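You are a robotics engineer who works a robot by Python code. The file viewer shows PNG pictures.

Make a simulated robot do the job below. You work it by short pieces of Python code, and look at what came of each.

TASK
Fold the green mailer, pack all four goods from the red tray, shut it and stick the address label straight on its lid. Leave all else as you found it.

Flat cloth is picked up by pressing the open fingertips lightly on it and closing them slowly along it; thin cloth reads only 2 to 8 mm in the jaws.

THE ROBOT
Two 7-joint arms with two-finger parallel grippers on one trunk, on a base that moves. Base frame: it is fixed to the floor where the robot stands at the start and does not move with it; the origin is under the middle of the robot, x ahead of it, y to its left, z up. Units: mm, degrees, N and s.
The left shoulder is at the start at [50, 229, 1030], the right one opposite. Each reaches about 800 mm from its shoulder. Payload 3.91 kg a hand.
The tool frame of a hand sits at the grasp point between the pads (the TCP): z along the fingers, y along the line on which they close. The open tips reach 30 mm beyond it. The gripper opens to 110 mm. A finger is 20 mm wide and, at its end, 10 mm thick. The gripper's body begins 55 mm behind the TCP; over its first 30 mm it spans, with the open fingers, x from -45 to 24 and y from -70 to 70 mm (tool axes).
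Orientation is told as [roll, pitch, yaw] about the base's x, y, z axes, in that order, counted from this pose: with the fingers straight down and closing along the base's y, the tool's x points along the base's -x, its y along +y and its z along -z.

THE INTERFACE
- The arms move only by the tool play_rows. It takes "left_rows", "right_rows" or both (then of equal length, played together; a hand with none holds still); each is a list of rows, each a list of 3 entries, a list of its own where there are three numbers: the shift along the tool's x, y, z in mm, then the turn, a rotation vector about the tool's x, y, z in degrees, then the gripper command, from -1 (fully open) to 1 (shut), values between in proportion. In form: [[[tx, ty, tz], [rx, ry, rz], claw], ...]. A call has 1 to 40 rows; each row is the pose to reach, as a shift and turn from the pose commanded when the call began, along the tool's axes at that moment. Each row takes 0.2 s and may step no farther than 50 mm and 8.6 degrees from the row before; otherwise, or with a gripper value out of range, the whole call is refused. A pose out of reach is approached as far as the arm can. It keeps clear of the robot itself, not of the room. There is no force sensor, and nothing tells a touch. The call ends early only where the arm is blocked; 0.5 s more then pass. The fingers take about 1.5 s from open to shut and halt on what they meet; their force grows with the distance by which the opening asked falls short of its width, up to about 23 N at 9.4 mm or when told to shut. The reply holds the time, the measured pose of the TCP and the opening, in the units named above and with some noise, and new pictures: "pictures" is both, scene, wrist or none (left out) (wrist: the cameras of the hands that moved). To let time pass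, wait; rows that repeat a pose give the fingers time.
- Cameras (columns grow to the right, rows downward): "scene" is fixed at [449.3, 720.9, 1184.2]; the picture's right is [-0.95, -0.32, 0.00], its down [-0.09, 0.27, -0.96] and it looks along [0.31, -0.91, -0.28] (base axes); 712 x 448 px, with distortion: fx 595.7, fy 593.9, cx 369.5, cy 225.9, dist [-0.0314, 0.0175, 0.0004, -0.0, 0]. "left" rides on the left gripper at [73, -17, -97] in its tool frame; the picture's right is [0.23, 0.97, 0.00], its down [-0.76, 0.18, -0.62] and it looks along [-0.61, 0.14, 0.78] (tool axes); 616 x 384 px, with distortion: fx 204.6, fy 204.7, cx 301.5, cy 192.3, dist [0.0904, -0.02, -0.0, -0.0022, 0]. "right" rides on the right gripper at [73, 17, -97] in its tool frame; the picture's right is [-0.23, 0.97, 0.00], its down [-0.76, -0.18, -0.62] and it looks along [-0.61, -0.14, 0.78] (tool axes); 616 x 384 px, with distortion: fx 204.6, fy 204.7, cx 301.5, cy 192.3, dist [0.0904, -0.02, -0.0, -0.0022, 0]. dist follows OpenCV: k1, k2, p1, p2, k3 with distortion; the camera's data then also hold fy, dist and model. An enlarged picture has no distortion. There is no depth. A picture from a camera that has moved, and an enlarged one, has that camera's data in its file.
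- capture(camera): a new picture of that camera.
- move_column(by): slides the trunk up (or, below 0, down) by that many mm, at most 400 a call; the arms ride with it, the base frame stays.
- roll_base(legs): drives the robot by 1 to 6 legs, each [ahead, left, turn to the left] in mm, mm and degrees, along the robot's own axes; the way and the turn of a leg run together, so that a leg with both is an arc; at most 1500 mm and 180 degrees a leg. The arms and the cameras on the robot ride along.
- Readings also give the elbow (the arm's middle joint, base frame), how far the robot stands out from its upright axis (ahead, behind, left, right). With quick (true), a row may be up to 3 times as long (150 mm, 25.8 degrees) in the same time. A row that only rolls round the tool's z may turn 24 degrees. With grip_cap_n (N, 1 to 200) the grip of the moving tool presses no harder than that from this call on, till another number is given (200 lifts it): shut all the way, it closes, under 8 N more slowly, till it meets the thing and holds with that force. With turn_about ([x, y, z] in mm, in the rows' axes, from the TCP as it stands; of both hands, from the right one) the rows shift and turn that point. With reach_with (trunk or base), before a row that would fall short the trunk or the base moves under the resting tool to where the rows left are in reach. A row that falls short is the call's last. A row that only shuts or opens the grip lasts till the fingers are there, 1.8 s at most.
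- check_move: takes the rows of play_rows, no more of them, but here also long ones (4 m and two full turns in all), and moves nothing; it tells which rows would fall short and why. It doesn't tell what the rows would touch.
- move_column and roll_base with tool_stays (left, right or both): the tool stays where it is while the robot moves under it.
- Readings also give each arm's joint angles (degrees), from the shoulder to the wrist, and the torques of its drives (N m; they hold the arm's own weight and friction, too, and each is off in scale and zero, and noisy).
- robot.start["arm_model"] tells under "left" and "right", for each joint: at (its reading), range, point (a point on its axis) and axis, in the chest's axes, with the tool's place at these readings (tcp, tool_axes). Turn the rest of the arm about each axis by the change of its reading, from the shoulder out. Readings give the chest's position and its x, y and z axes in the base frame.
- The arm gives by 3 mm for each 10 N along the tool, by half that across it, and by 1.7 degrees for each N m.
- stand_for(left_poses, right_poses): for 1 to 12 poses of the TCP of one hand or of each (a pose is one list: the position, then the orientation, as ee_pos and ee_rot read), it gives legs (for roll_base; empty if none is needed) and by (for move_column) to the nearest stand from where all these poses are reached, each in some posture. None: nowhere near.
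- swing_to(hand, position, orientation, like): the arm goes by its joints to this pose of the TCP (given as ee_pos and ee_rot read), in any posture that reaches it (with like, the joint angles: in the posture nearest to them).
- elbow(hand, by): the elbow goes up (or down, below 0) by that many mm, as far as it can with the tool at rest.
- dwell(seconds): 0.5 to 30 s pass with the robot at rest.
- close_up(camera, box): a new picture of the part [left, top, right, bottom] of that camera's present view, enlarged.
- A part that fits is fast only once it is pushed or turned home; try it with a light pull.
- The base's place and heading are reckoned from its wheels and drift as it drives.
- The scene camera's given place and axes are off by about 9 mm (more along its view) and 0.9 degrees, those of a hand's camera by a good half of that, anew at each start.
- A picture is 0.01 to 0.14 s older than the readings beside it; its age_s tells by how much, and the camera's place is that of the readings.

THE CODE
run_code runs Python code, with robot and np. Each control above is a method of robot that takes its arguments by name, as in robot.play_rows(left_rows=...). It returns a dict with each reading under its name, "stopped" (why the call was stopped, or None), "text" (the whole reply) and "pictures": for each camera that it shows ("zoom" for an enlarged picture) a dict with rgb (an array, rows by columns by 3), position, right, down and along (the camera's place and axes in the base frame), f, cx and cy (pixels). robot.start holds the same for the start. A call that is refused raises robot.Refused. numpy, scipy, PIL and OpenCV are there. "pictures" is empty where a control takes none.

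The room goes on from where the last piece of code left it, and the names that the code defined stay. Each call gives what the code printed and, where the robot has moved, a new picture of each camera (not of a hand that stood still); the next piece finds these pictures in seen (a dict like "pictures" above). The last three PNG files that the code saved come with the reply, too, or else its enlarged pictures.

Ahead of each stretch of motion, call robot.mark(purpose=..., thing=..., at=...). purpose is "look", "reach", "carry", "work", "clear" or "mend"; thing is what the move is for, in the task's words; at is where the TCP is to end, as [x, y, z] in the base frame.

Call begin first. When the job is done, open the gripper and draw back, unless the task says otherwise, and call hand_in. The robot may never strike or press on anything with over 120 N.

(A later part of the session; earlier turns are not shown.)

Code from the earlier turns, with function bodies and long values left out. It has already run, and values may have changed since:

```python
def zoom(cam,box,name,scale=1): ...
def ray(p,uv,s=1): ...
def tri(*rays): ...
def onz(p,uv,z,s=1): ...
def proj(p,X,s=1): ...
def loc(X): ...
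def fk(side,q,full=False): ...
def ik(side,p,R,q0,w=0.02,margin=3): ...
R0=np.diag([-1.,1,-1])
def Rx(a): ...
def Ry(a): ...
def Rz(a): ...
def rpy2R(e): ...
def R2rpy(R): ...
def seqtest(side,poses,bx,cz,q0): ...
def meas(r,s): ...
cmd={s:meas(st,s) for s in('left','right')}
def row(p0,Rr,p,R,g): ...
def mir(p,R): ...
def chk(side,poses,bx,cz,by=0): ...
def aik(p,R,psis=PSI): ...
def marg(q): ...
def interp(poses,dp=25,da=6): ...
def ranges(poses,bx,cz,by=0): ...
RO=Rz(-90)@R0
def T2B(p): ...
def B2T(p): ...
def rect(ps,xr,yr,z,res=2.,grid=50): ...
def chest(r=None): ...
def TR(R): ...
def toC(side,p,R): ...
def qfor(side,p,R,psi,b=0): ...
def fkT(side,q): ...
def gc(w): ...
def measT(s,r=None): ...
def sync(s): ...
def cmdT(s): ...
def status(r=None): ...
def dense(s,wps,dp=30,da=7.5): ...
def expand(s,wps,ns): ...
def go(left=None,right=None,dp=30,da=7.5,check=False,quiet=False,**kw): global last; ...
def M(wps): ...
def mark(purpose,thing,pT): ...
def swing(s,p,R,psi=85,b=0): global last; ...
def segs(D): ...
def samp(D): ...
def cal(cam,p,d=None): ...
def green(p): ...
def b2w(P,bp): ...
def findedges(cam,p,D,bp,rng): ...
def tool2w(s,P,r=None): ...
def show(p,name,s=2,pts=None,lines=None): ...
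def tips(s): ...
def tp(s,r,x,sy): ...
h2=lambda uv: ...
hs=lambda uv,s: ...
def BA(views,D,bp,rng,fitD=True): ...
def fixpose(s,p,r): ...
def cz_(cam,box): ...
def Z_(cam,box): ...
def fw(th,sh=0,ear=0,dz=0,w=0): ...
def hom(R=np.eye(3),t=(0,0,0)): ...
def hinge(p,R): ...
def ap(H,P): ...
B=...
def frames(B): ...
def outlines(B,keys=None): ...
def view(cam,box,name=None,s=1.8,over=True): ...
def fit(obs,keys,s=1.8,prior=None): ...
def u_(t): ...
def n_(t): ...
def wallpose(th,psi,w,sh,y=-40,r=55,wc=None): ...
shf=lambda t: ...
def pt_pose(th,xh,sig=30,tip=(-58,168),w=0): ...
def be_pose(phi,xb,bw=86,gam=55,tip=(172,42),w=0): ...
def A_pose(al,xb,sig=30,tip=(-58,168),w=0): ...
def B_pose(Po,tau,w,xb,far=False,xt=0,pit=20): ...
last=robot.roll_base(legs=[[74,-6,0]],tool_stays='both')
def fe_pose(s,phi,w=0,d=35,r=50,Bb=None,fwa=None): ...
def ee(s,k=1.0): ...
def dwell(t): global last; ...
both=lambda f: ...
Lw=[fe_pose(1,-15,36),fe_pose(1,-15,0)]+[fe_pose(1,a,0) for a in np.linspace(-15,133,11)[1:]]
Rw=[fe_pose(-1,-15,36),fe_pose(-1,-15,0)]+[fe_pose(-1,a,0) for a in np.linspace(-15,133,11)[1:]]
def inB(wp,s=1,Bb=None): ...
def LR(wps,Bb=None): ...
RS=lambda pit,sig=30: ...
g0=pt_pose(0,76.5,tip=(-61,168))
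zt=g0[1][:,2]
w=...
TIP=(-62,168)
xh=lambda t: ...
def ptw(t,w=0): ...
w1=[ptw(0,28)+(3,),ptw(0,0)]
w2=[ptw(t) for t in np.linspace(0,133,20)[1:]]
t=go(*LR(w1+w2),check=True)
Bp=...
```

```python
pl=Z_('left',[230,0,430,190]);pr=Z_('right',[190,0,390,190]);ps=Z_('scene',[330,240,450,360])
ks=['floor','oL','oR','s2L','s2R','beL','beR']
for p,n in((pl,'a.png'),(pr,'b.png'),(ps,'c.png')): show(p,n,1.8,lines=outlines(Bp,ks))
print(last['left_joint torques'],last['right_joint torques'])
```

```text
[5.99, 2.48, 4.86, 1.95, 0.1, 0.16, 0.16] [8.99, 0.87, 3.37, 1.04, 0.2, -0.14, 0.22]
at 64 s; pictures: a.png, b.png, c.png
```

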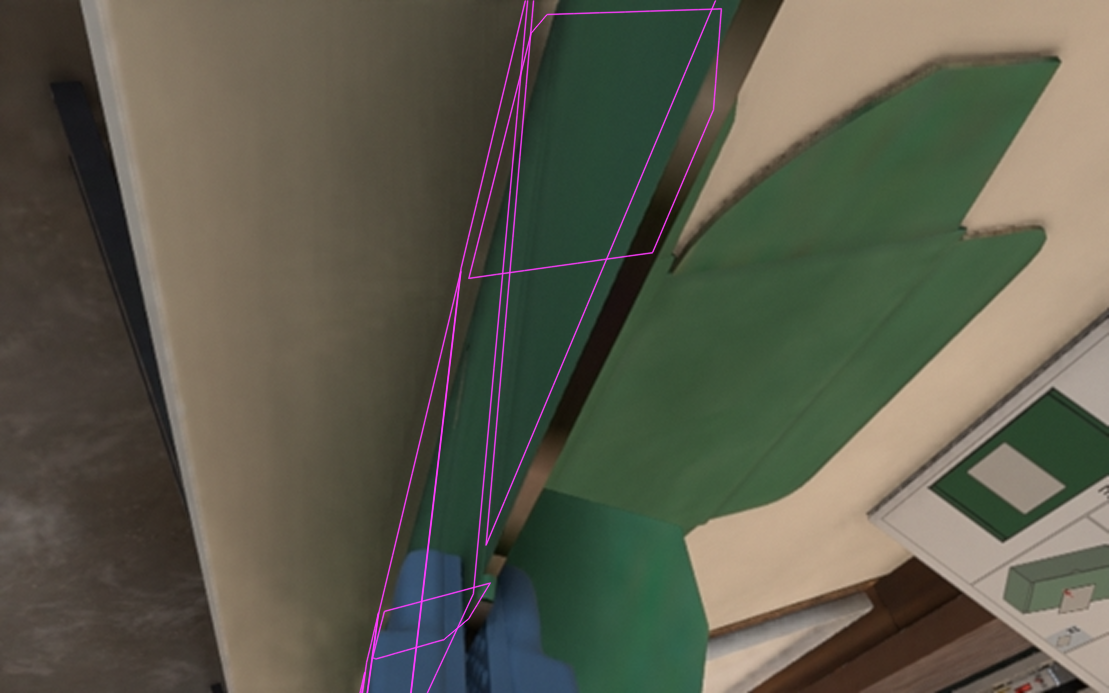

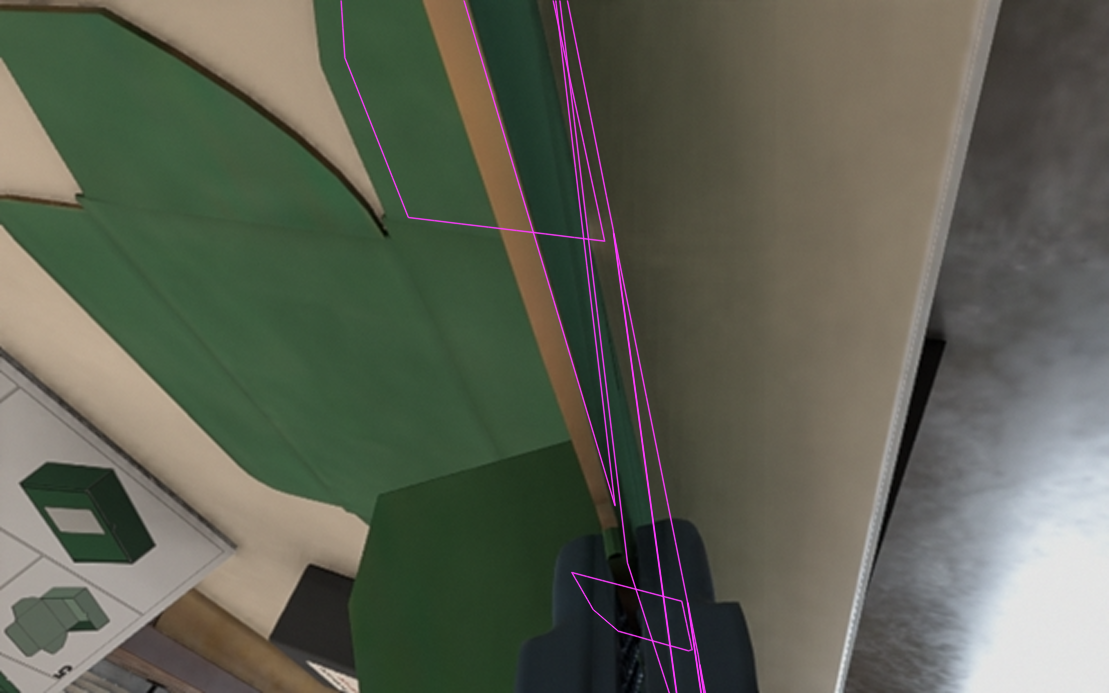

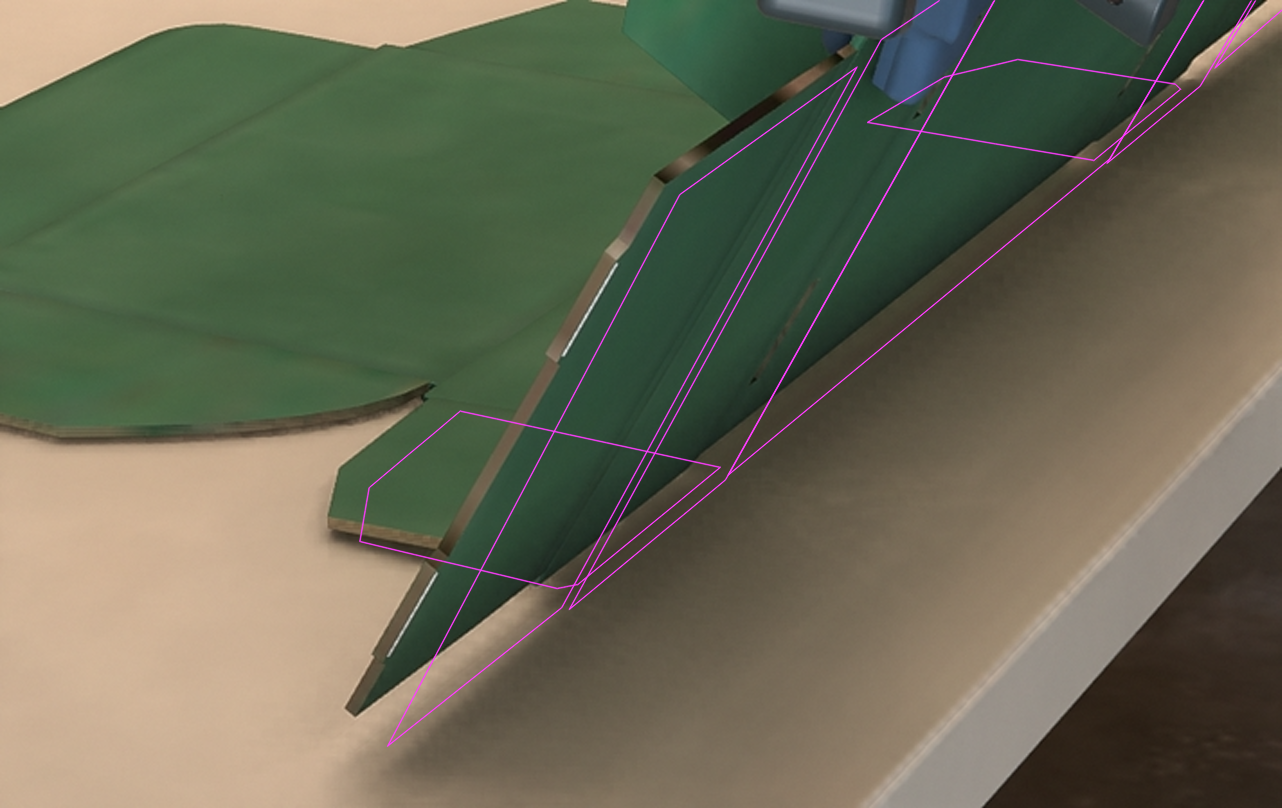

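```python
def ptw(t,w=0):
    p,R,_=pt_pose(t,xh(t),tip=TIP);return (p+[0,0,-0.5*min(t/60,1)],R,w)
w2=[ptw(t) for t in np.linspace(63,134,11)[1:]]
go(*LR(w2))
Bp=dict(B);Bp.update(pitch=134,bw=134,x=B['x']+xh(134)-76.5)
ps=Z_('scene',[260,190,540,400]);pl=Z_('left',[200,0,500,240]);pr=Z_('right',[120,0,420,240])
for p,n in((pl,'a.png'),(pr,'b.png'),(ps,'c.png')): show(p,n,1.8,lines=outlines(Bp,ks+['bw','lid']))
print(last['left_joint torques'],last['right_joint torques'])
```

```text
NOTE ["left joints allow a turn about the tool's z of: [110.0, -240.0]", "right joints allow a turn about the tool's z of: [240.0, -110.0]"]
left T [-11.1 186.2 122. ] err [ 1.5 -0.2  2.7] rot [-0.7 -0.3  0.1] gap 2.5 q [  76.   27.  -94.   46.  132. -102.  -61.]
right T [ -16.1 -176.6  121.2] err [-1.2  3.   1.9] rot [ 0.4 -0.4 -0.1] gap 2.0 q [  76.   28.  -94.   48.  132. -101.  -60.]
t 66.3 chest [-502.2    4.8  396.4] stopped None
[14.84, 2.08, 3.1, 0.09, -0.08, -0.64, 0.05] [18.63, 0.83, 3.52, -0.85, 0.34, -0.59, 0.1]
at 66 s; pictures: scene, right, left, a.png, b.png, c.png
```

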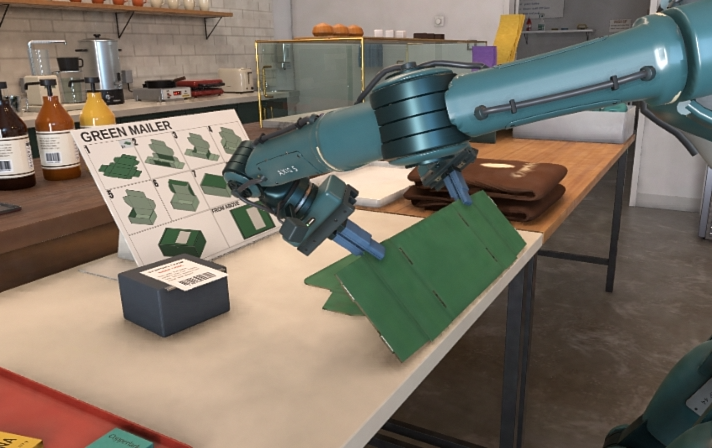

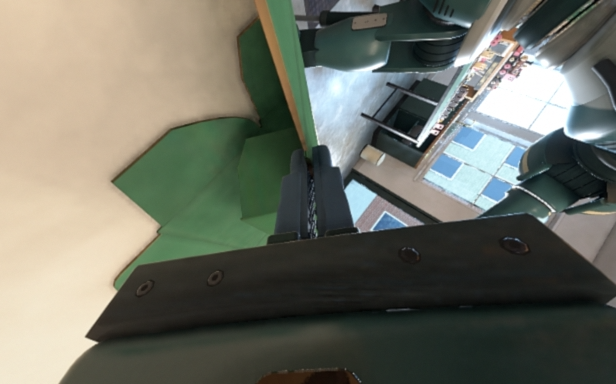

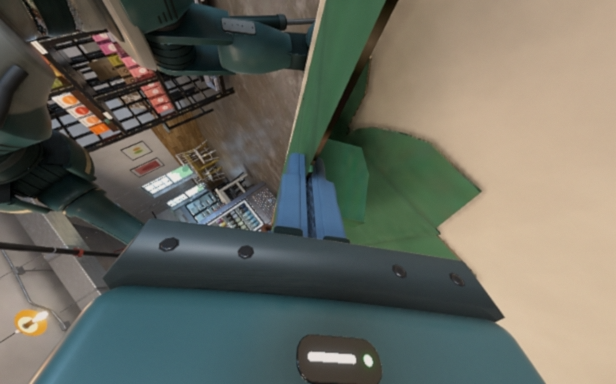

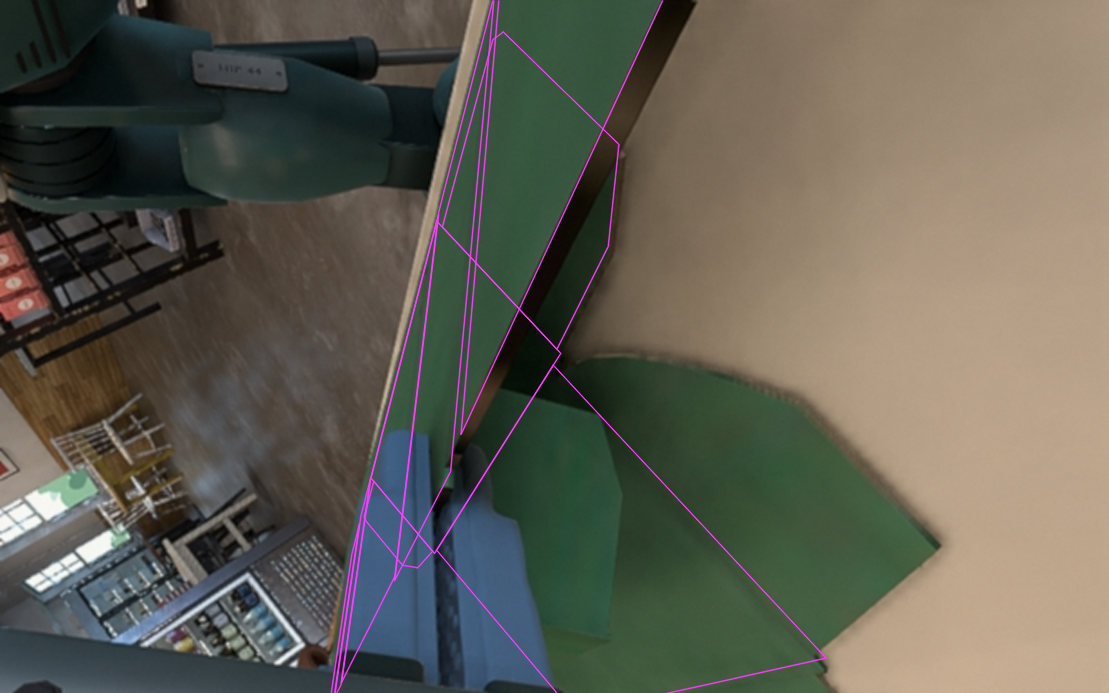

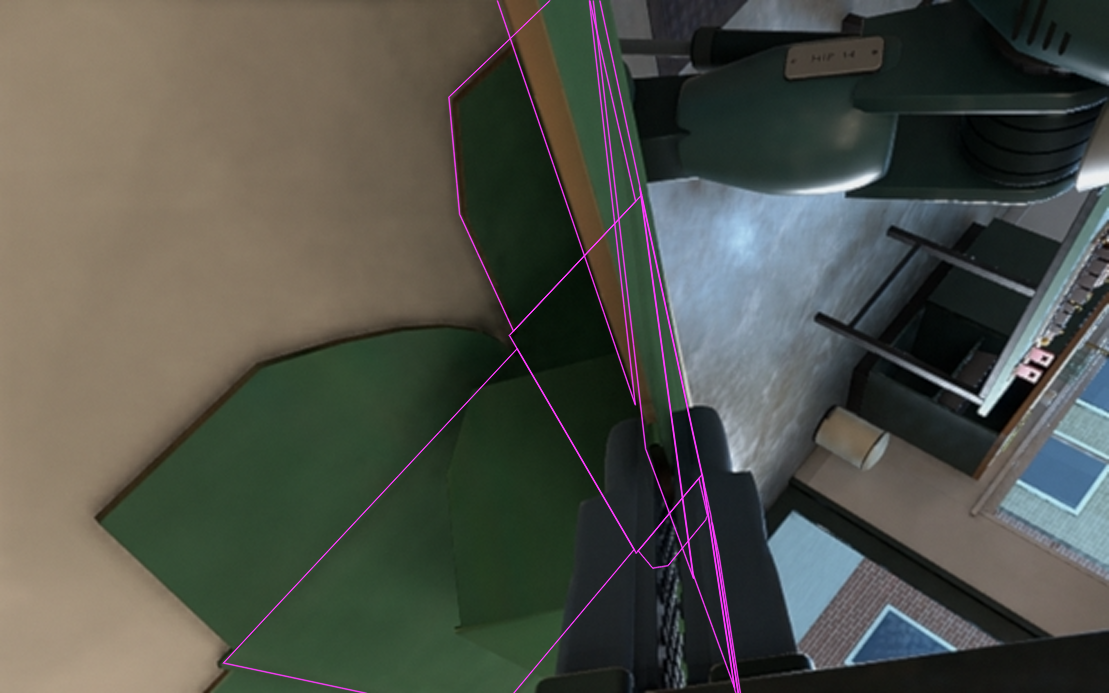

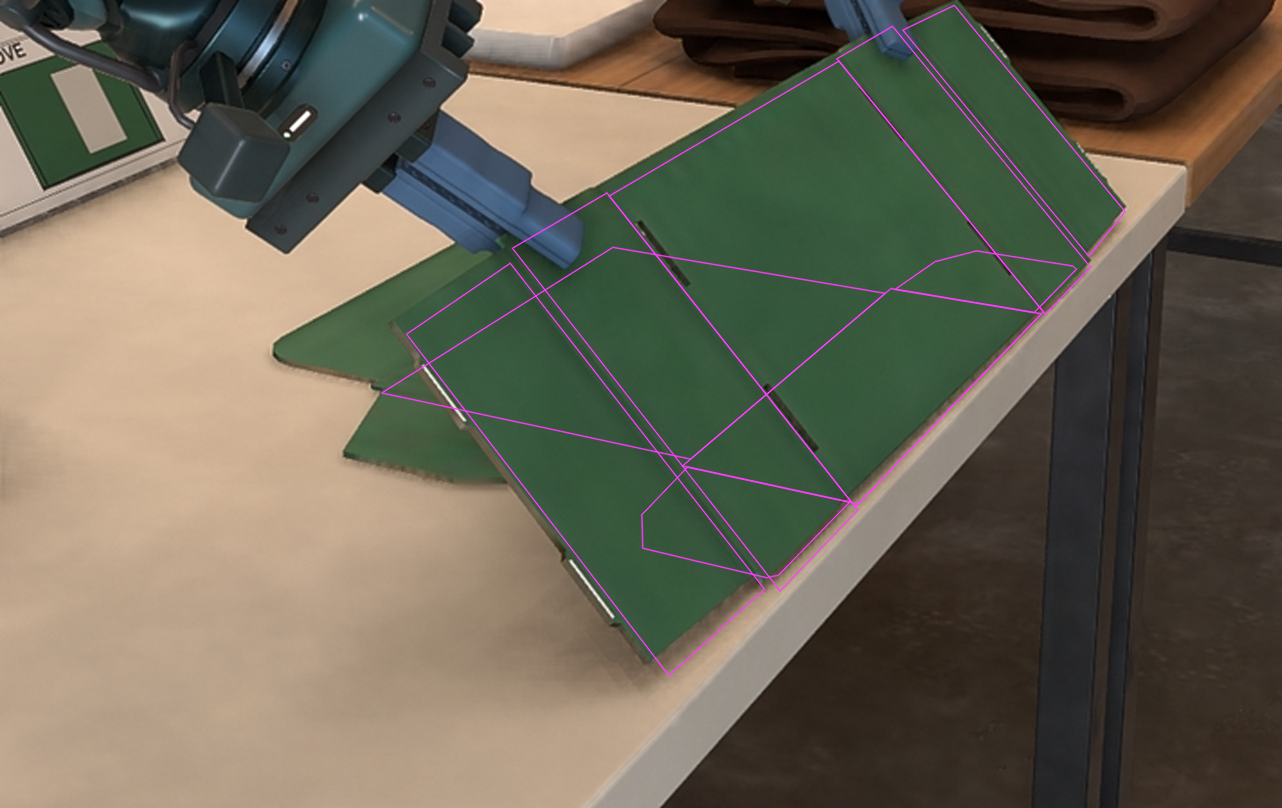

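```python
dwell(6)
def ptb(t,w=0):
    x=76.5-4-(128+B['x']+76.5-4)*np.clip((t-35)/90,0,1)
    p,R,_=pt_pose(t,x,tip=TIP);return (p+[0,0,0.3],R,w)
w3=[ptb(t) for t in np.linspace(134,0,18)[1:]]
mark('work','green mailer, back wall',inB(w3[-1])[0])
go(*LR(w3),da=8.2)
B.update(x=B['x']-4,bw=78)
ps,_=view('scene',[230,70,600,400],'c.png');pl,_=view('left',[230,0,616,240],'a.png');pr,_=view('right',[0,0,386,240],'b.png')
```

```text
NOTE ["left joints allow a turn about the tool's z of: [260.0, -120.0]", "right joints allow a turn about the tool's z of: [120.0, -260.0]"]
left T [-170.2  187.     3. ] err [-0.8 -0.4  1.2] rot [-0.1 -0.2 -0.2] gap 1.9 q [   9.   56.  -80.  102. -107.  -54.   54.]
right T [-169.  -174.1    2.3] err [2.6 4.5 0.5] rot [ 0.4 -0.   1. ] gap 2.1 q [   9.   56.  -80.  102. -107.  -53.   54.]
t 76.1 chest [-501.2    5.7  398.5] stopped None
at 76 s; pictures: scene, right, left, c.png, a.png, b.png
```

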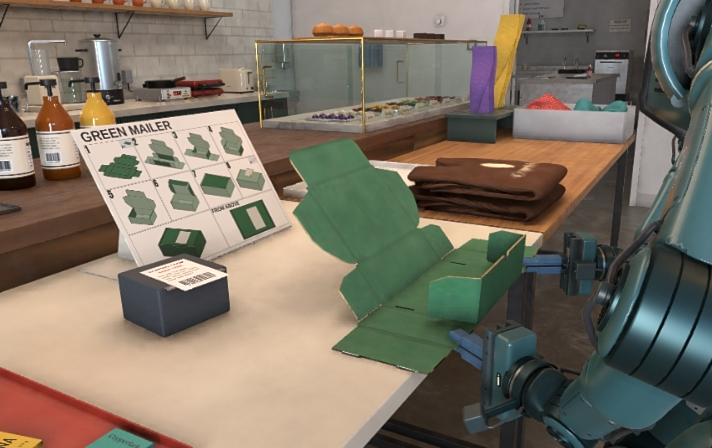

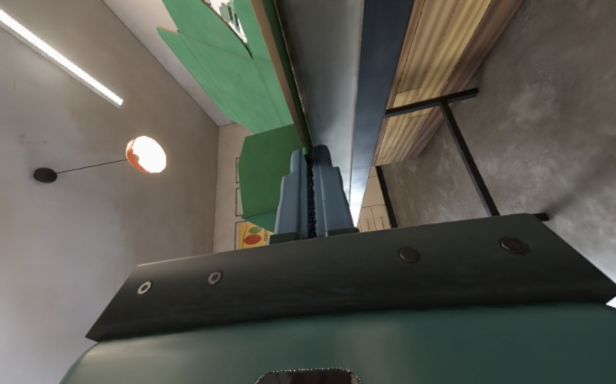

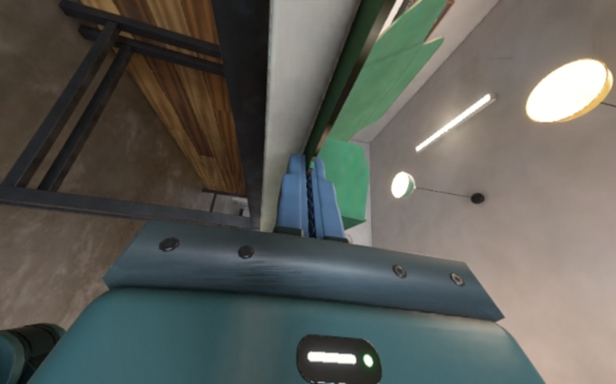

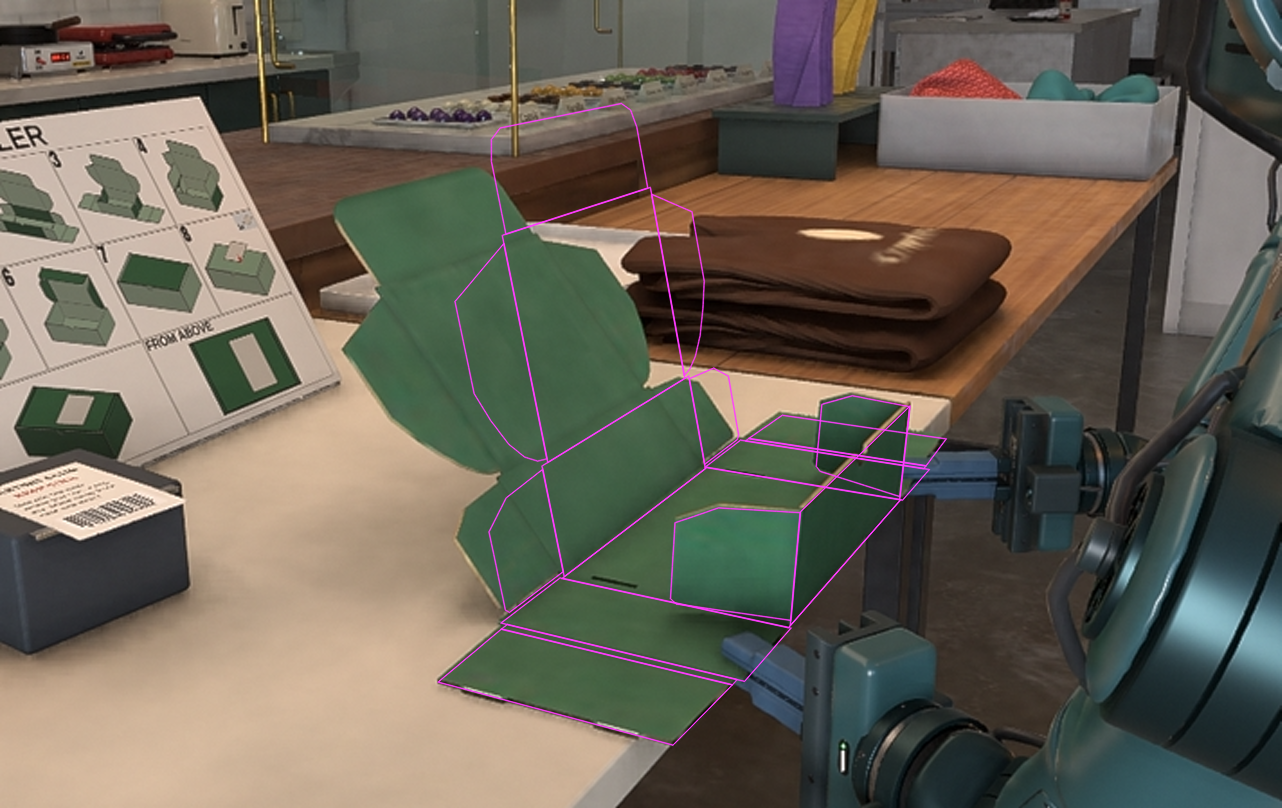

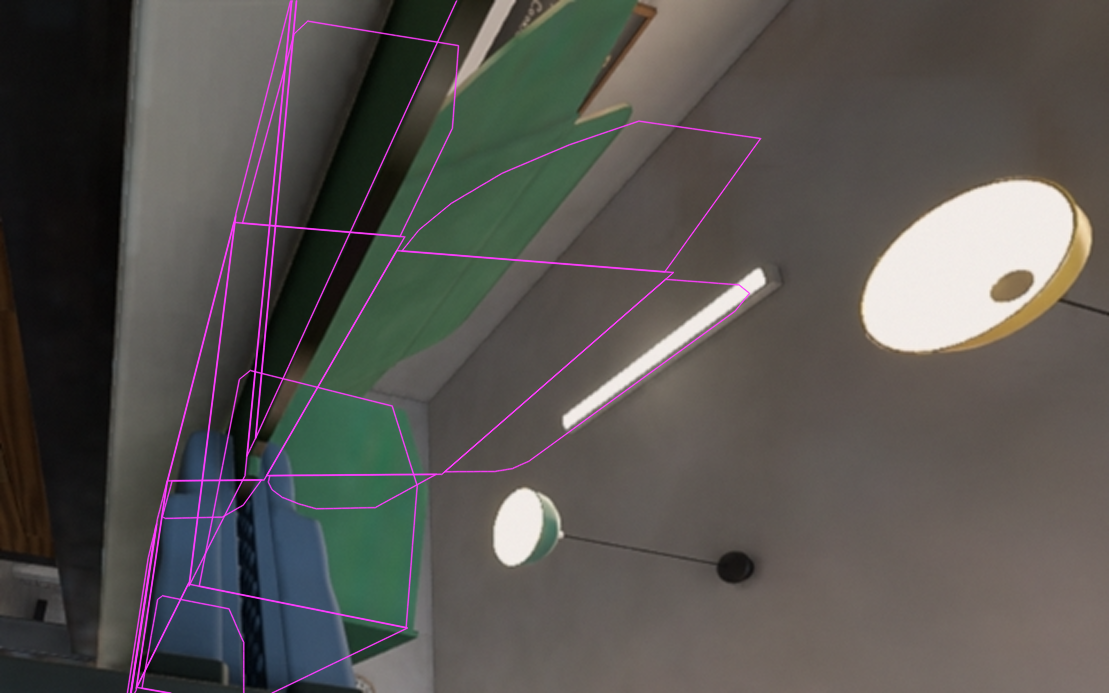

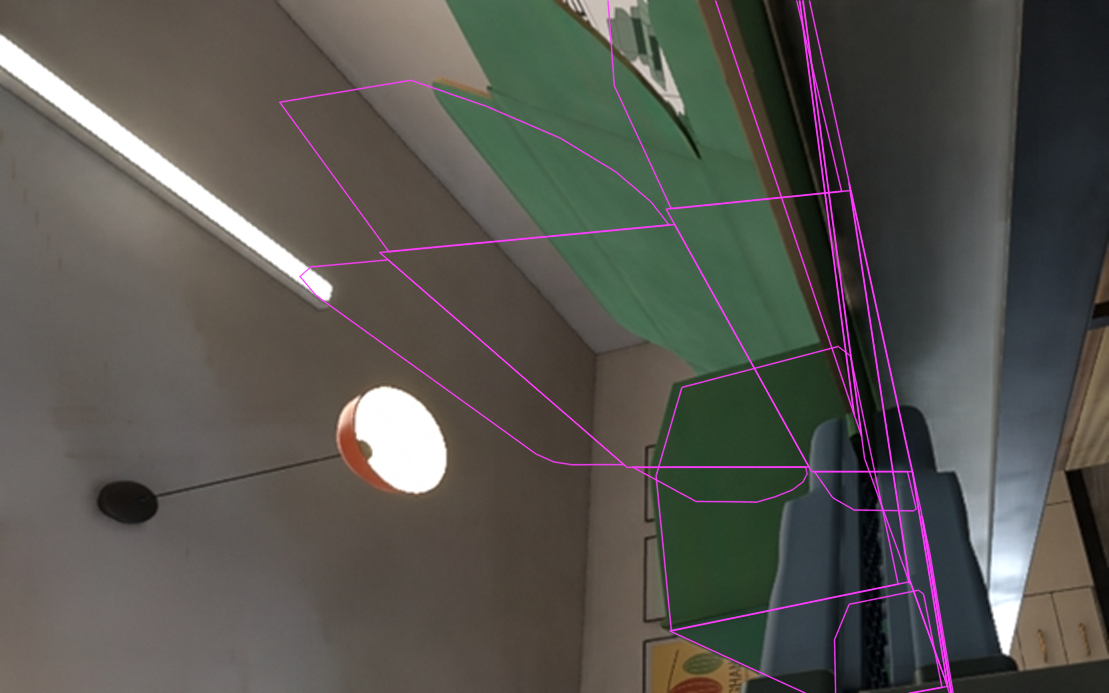

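```python
fit([(ps,'wL',(271.3,175.5,1.5),(343,349)),(ps,'beL',(132.9,189.8,1.5),(457,538)),(ps,'lid',(300,109.5,1.5),(375,287)),(ps,'s2L',(70.9,275.5,3),(438,679)),(ps,'wR',(271.3,-175.5,1.5),(599,251))],['bw','lid','x'])
def bew(phi,bw,w=0,back=0,gam=55,tip=(175,43.5)):
    R=Rx(-(90-gam))@RO;p=np.array([0,tip[0]-117,tip[1]])-(30+back)*R[:,2]
    Q=Ry(90-bw)@Rz(phi)
    return (Q@p+[76.5,117,1.5],Q@R,w)
g0=pt_pose(0,76.5,tip=TIP);zt=g0[1][:,2]
w=[(g0[0],g0[1],28),(g0[0]-30*zt+[0,0,2],g0[1],28),((-108,218,32),RS(68),32),((-82,238,68),RS(45,28),36),((-30,255,100),Rx(-22)@Ry(-10)@RO,40)]
ee('right',.7);ee('left',.5)
t=go(*LR(w),check=True)
if 'short' not in t:
    mark('clear','green mailer, side walls',inB(w[1])[0]);go(*LR(w[:2]),quiet=True)
    mark('reach','green mailer, back ears',inB(bew(0,57))[0]);go(*LR(w[2:]))
    last=robot.roll_base(legs=[[52,0,0]]);print(last['stopped'],last['stands out']);sync('left');sync('right');status()
    w=[((85,248,100),Ry(18)@Rx(-32)@RO,40),bew(0,B['bw'],40,45)]
    t=go(*LR(w+[bew(0,B['bw'],40,0)]),check=True)
    if 'short' not in t:
        go(*LR(w))
        ps,_=view('scene',[260,120,560,380],'c.png');pl,_=view('left',[130,0,500,240],'a.png');pr,_=view('right',[110,0,480,240],'b.png')
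```

```text
{'bw': 54.6, 'lid': -5.5, 'x': -80.7} res mm [ 0.4 -0.4 -0.1  0.6  2.5  2.4 -1.8 -0.3 -1.  -0.2]
check 17 every row is in reach
NOTE ["left joints allow a turn about the tool's z of: [260.0, -120.0]", "right joints allow a turn about the tool's z of: [120.0, -210.0]"]
NOTE ["left joints allow a turn about the tool's z of: [120.0, -220.0]", "right joints allow a turn about the tool's z of: [220.0, -120.0]"]
left T [-106.8  259.   100.5] err [2.3 0.  0.5] rot [-0.1 -0.1  0.1] gap 40.0 q [ 52.  74. -72. 118.  82. -56. -47.]
right T [-112.9 -252.    98.9] err [-0.6 -1.  -1.1] rot [0.  0.1 0.2] gap 40.1 q [ 51.  73. -71. 119.  81. -57. -46.]
t 80.6 chest [-501.4    5.9  398.3] stopped None
None [437.0, 295.0, 587.0, 586.0]
left T [-55.4 259.3  99.4] err [0. 0. 0.] rot [0. 0. 0.] gap 40.0 q [ 52.  74. -72. 118.  81. -56. -47.]
right T [ -61.7 -252.   100.3] err [0. 0. 0.] rot [0. 0. 0.] gap 40.1 q [ 51.  73. -71. 119.  81. -57. -46.]
t 81.8 chest [-448.4    4.9  398.2] stopped None
check 9 every row is in reach
NOTE ["left joints allow a turn about the tool's z of: [100.0, -240.0]", "right joints allow a turn about the tool's z of: [240.0, -100.0]"]
left T [ 56.  219.9  87.8] err [-1.9 -1.1  0.7] rot [-0.1 -0.1 -0.3] gap 40.0 q [  64.   30.  -71.   43.  113. -102.  -68.]
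right T [  55.5 -216.5   86.8] err [ 0.3 -1.4 -0.3] rot [-0.   0.2  0. ] gap 40.1 q [  65.   29.  -71.   41.  112. -102.  -68.]
t 83.7 chest [-449.     5.1  398.3] stopped None
at 84 s; pictures: scene, right, left, c.png, a.png, b.png
```

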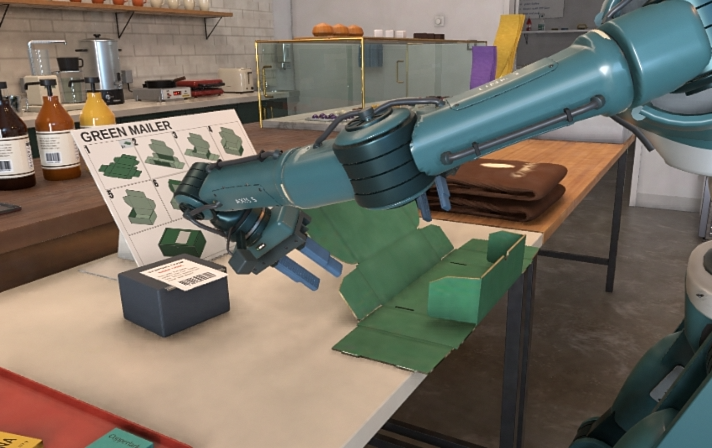

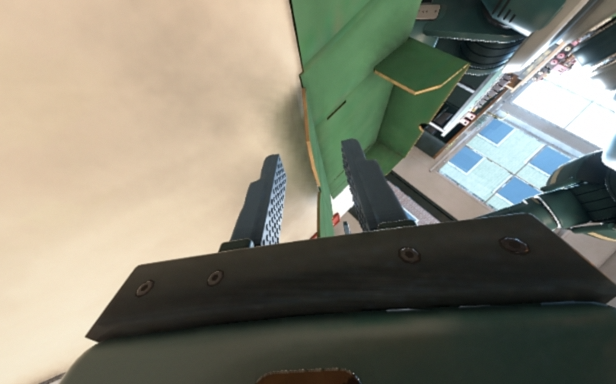

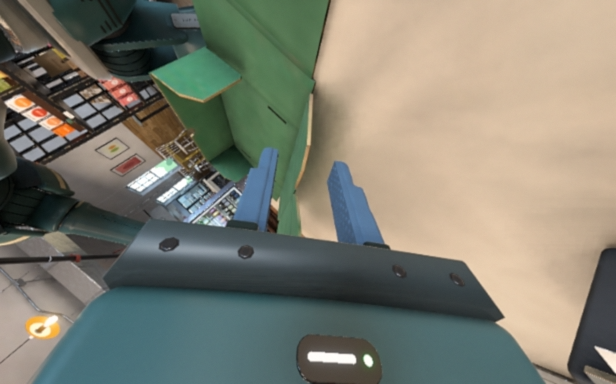

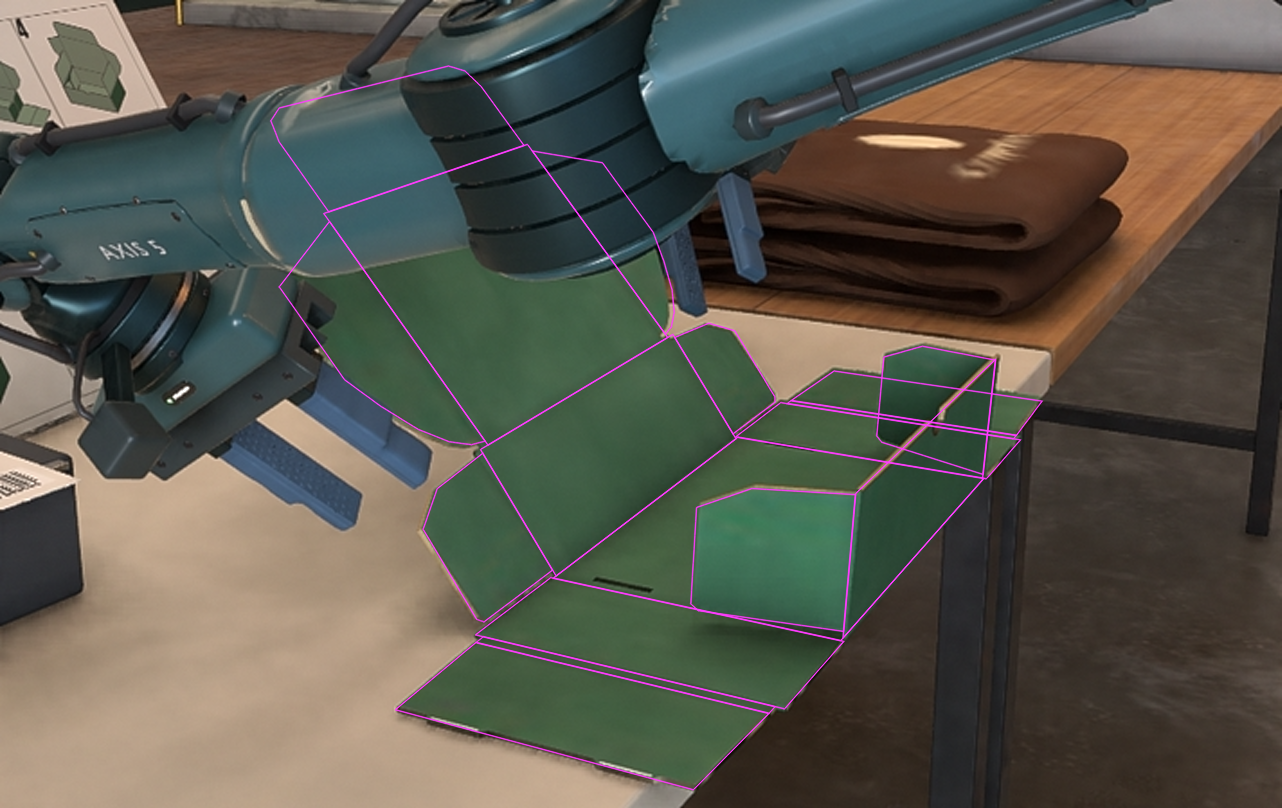

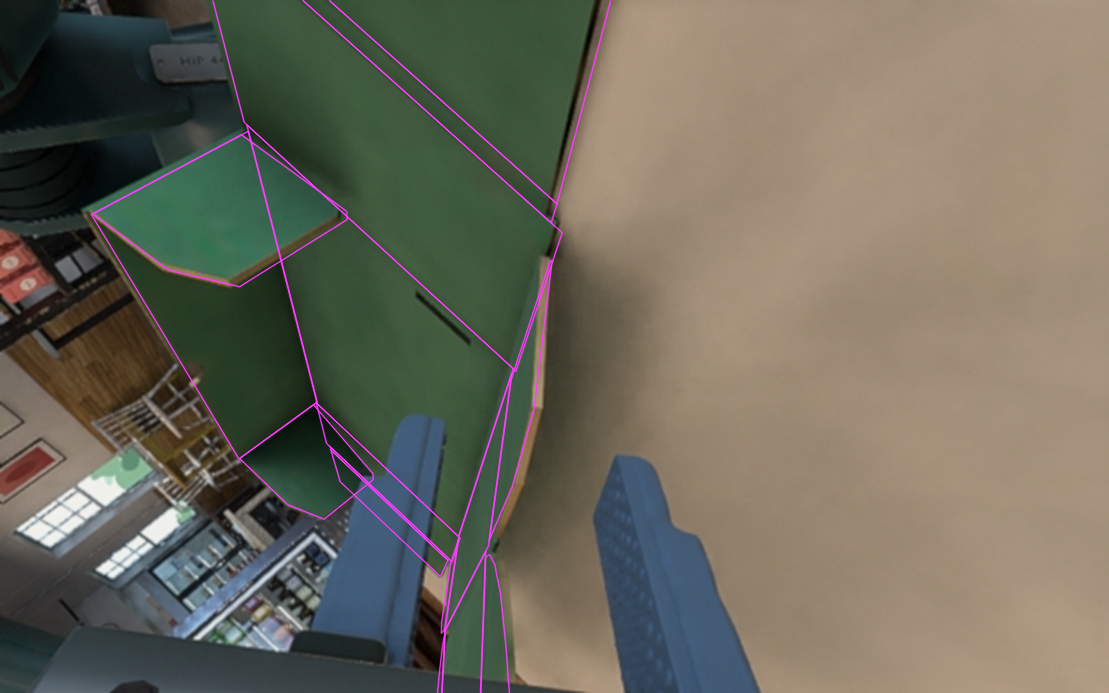

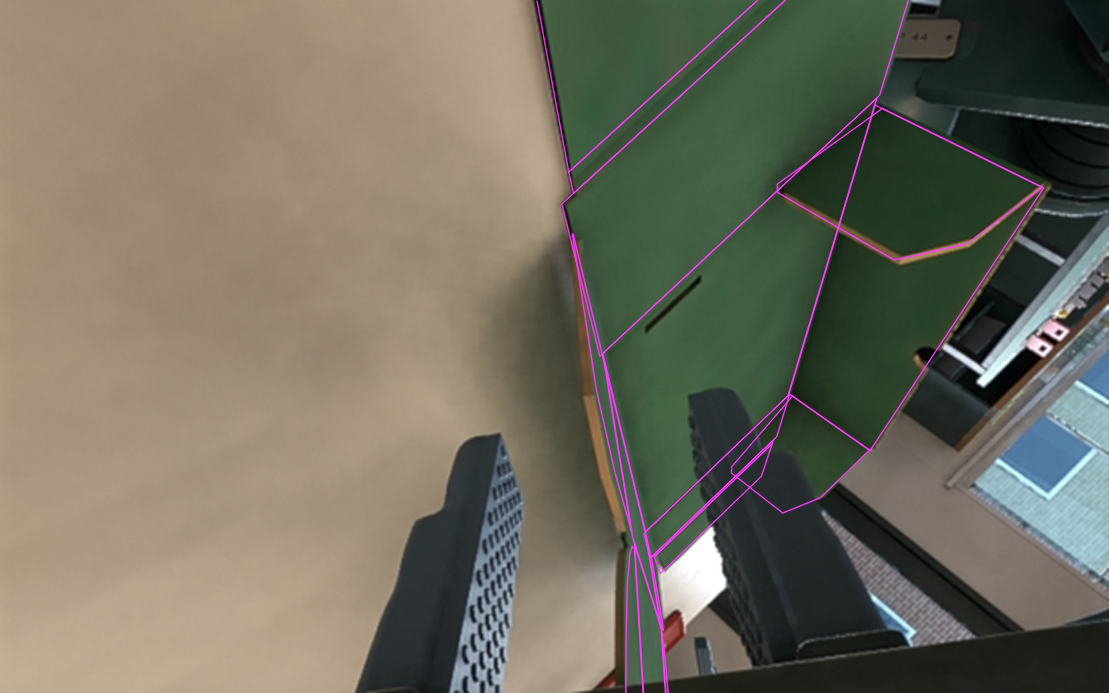

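```python
B.update(bw=53.5,x=-81,y=3.5,yaw=-0.3)
w1=[bew(0,53.5,36,0)+(3,),bew(0,53.5,0)]
w2=[bew(0,a) for a in np.linspace(53.5,131,11)[1:]]
w3=[bew(0,a) for a in np.linspace(131,85,7)[1:]]
eL=[bew(a,85) for a in np.linspace(0,133,11)[1:]]
eR=[bew(a,85) for a in np.linspace(0,58,11)[1:]]
Lw,Rw=LR(w1+w2+w3);Lw+=[inB(x,1) for x in eL];Rw+=[inB(x,-1) for x in eR]
t=go(Lw,Rw,check=True)
if 'short' not in t:
    mark('work','green mailer, back wall',inB(w3[-1])[0])
    go(*LR(w1))
    if last['left_finger_gap']>1 and last['right_finger_gap']>1:
        go(*LR(w2),da=8.2);dwell(3);go(*LR(w3),da=8.2)
        B.update(bw=85,lid=-2)
        ps,_=view('scene',[260,60,600,400],'c.png');pl,_=view('left',[130,0,500,240],'a.png');pr,_=view('right',[110,0,480,240],'b.png')
```

```text
check 56 every row is in reach
NOTE ["left joints allow a turn about the tool's z of: [110.0, -240.0]", "right joints allow a turn about the tool's z of: [240.0, -100.0]"]
left T [ 36.1 194.   57.8] err [-0.9 -1.1  1.6] rot [ 0.1 -0.1 -0. ] gap 2.1 q [ 60.  30. -71.  49. 112. -97. -64.]
right T [  37.2 -189.7   57.5] err [ 2.3 -0.4  1.3] rot [0.1 0.3 0.1] gap 1.9 q [ 60.  29. -71.  46. 112. -98. -65.]
t 85.5 chest [-448.5    5.   398.3] stopped None
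NOTE ["left joints allow a turn about the tool's z of: [230.0, -280.0]", "right joints allow a turn about the tool's z of: [280.0, -230.0]"]
left T [-48.8 195.8  55.3] err [-0.7  0.3  2.4] rot [ 0.3 -0.1 -0.1] gap 2.1 q [ 25.  69. -64. 119.  40. -19. -42.]
right T [ -48.6 -187.1   54.2] err [1.5 1.8 1.3] rot [ 0.2 -0.4 -0.1] gap 1.9 q [ 26.  68. -65. 119.  40. -19. -41.]
t 88.1 chest [-449.4    5.2  399.7] stopped None
NOTE ["left joints allow a turn about the tool's z of: [110.0, -240.0]", "right joints allow a turn about the tool's z of: [240.0, -110.0]"]
left T [  4.  194.9  71. ] err [ 1.5 -0.4  1.7] rot [-0.6 -0.2 -0.4] gap 1.9 q [ 56.  53. -74.  91. 104. -64. -63.]
right T [   3.6 -188.6   71.8] err [3.2 0.6 2.5] rot [ 0.6 -0.3  0. ] gap 1.9 q [ 56.  52. -73.  91. 104. -64. -63.]
t 92.8 chest [-449.9    5.5  399.5] stopped None
at 93 s; pictures: scene, right, left, c.png, a.png, b.png
```

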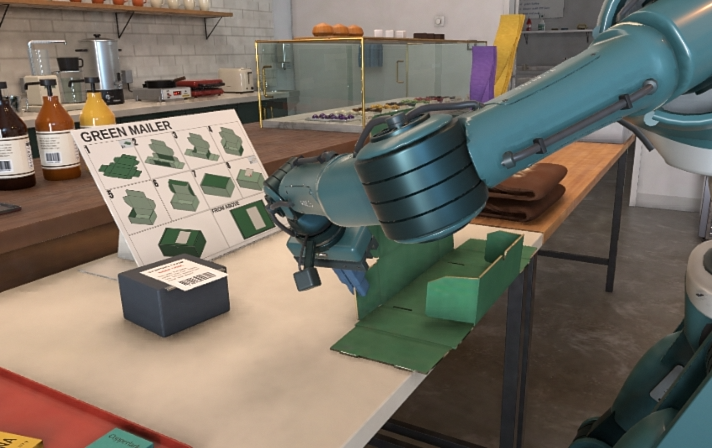

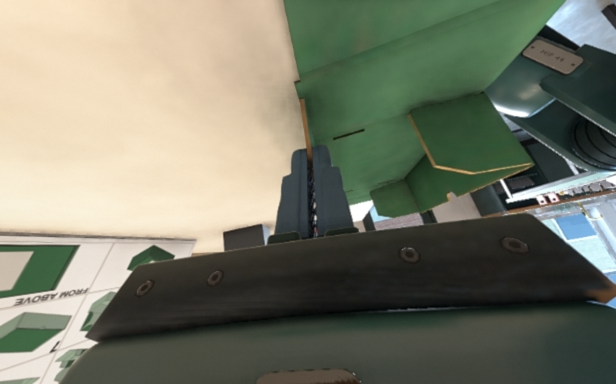

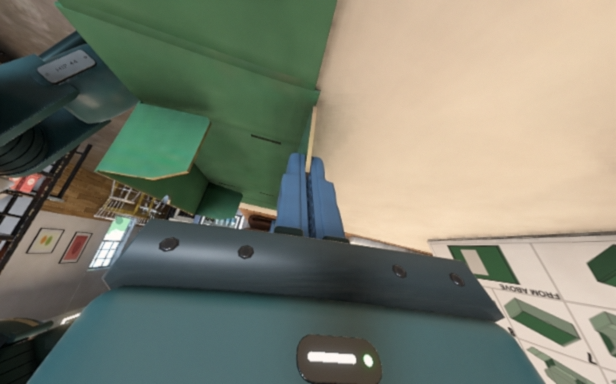

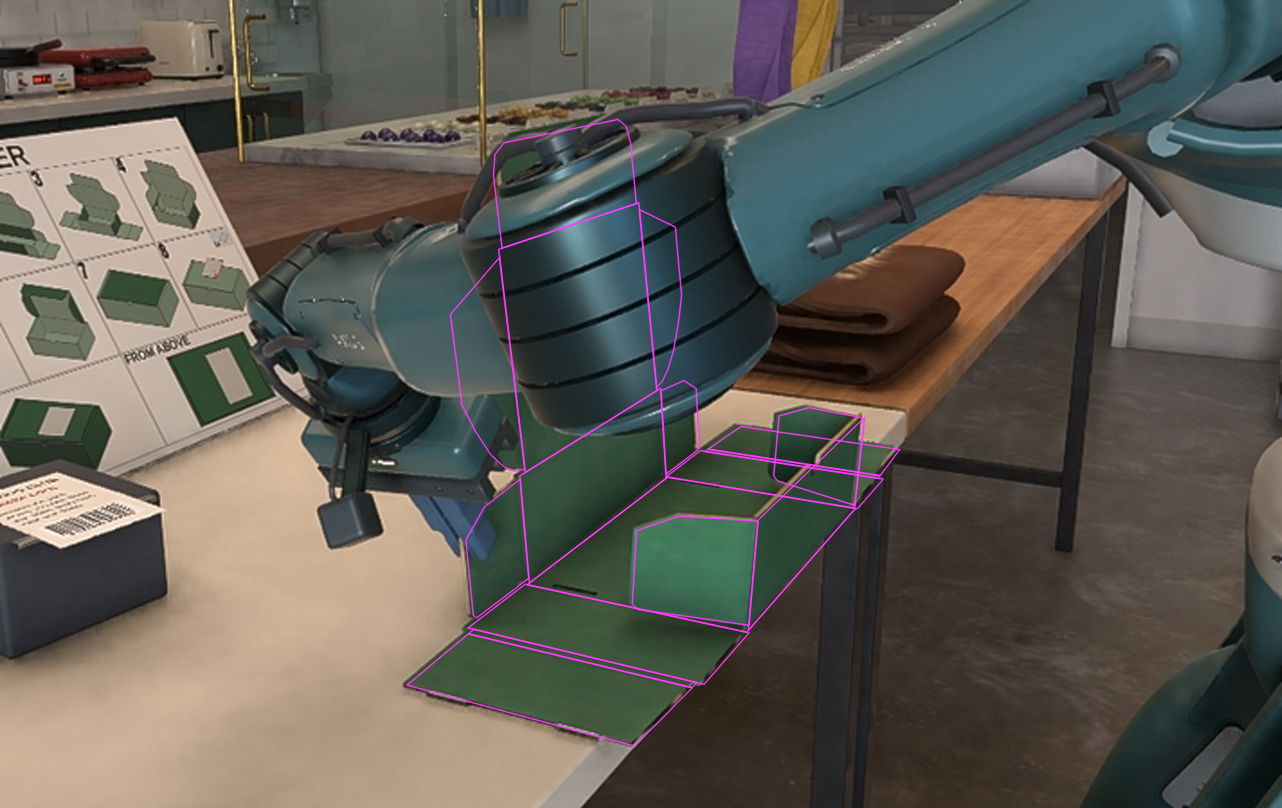

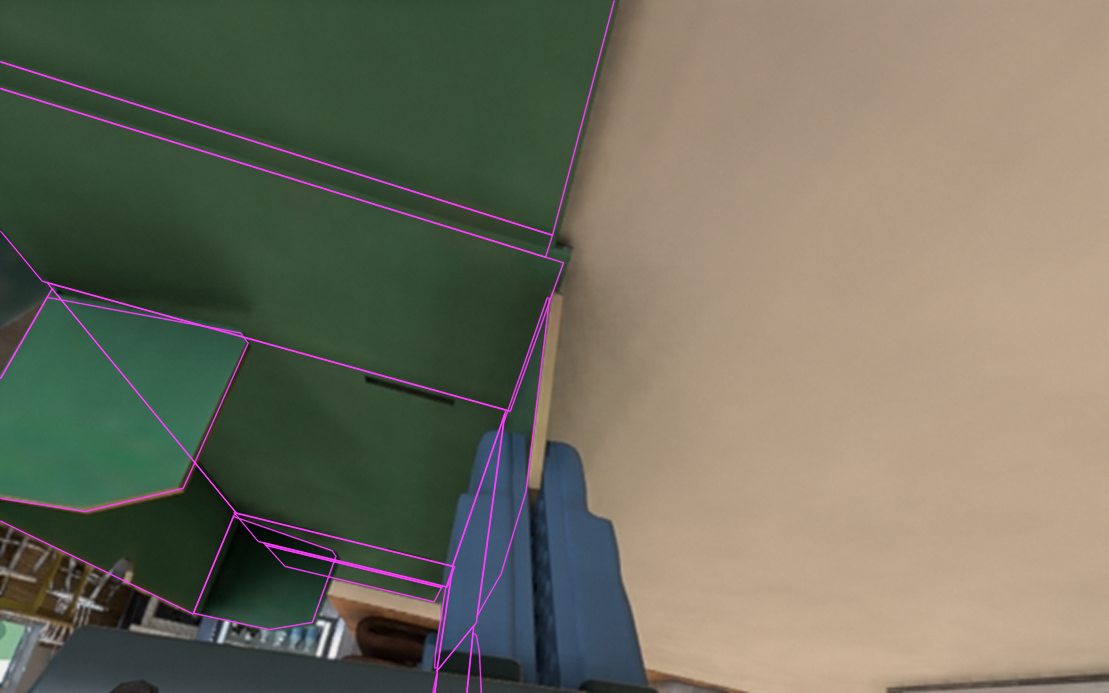

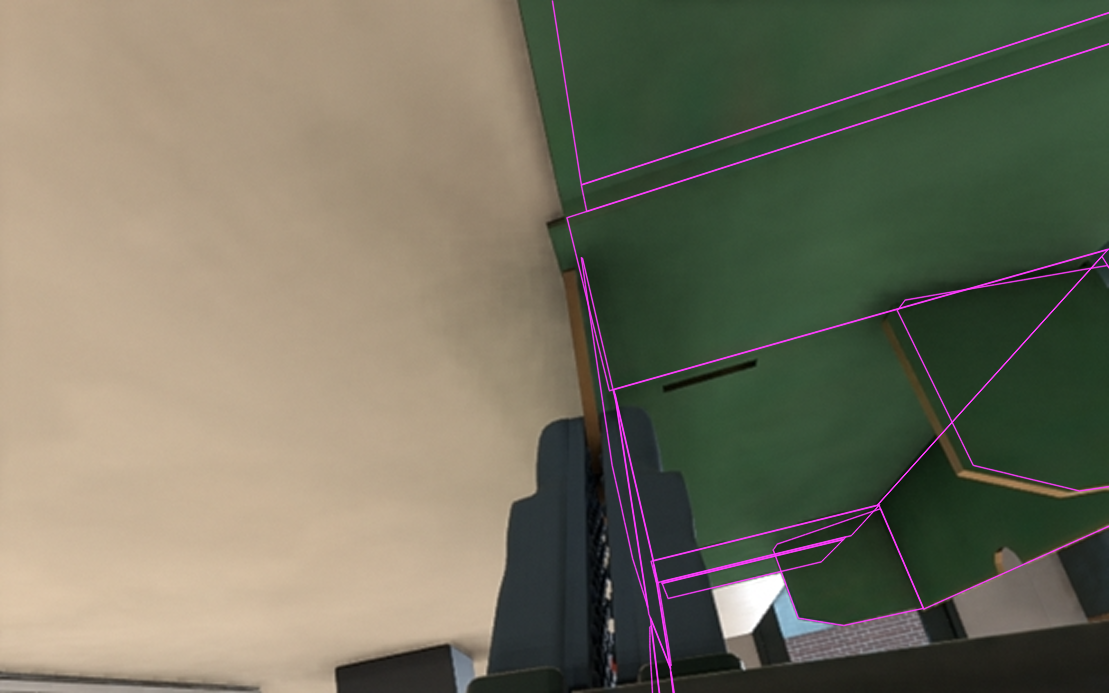

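```python
def ears(pairs,w=0,bw=85): return [inB(bew(a,bw,w),1) for a,b in pairs],[inB(bew(b,bw,w),-1) for a,b in pairs]
p1=list(zip(np.linspace(0,133,13)[1:],np.linspace(0,62,13)[1:]))
p2=list(zip(np.linspace(133,62,7)[1:],np.linspace(62,133,7)[1:]))
p3=list(zip(np.linspace(62,84,5)[1:],np.linspace(133,84,5)[1:]))
t=go(*ears(p1+p2+p3),check=True)
if 'short' not in t:
    mark('work','green mailer, back ears',ears(p1)[0][-1][0])
    go(*ears(p1));dwell(3.5)
    B.update(beL=133,beR=62)
    ps,_=view('scene',[300,120,600,400],'c.png');pl,_=view('left',[130,0,500,240],'a.png');pr,_=view('right',[110,0,616,240],'b.png')
```

```text
check 44 every row is in reach
NOTE ["left joints allow a turn about the tool's z of: [320.0, -40.0]", "right joints allow a turn about the tool's z of: [190.0, -270.0]"]
left T [-51.5  70.8  75.6] err [1.5 1.7 1.5] rot [ 0.2 -0.2  0.5] gap 2.1 q [  56.   16.  -86.  106.   34. -116.  125.]
right T [ -64.8 -149.8   78.1] err [ 0.7 -0.9  3. ] rot [ 0.1 -0.6  0.5] gap 1.9 q [ 43.  57. -74. 129.  35. -63.  47.]
t 98.0 chest [-450.1    4.7  398.7] stopped None
at 102 s; pictures: scene, right, left, c.png, a.png, b.png
```

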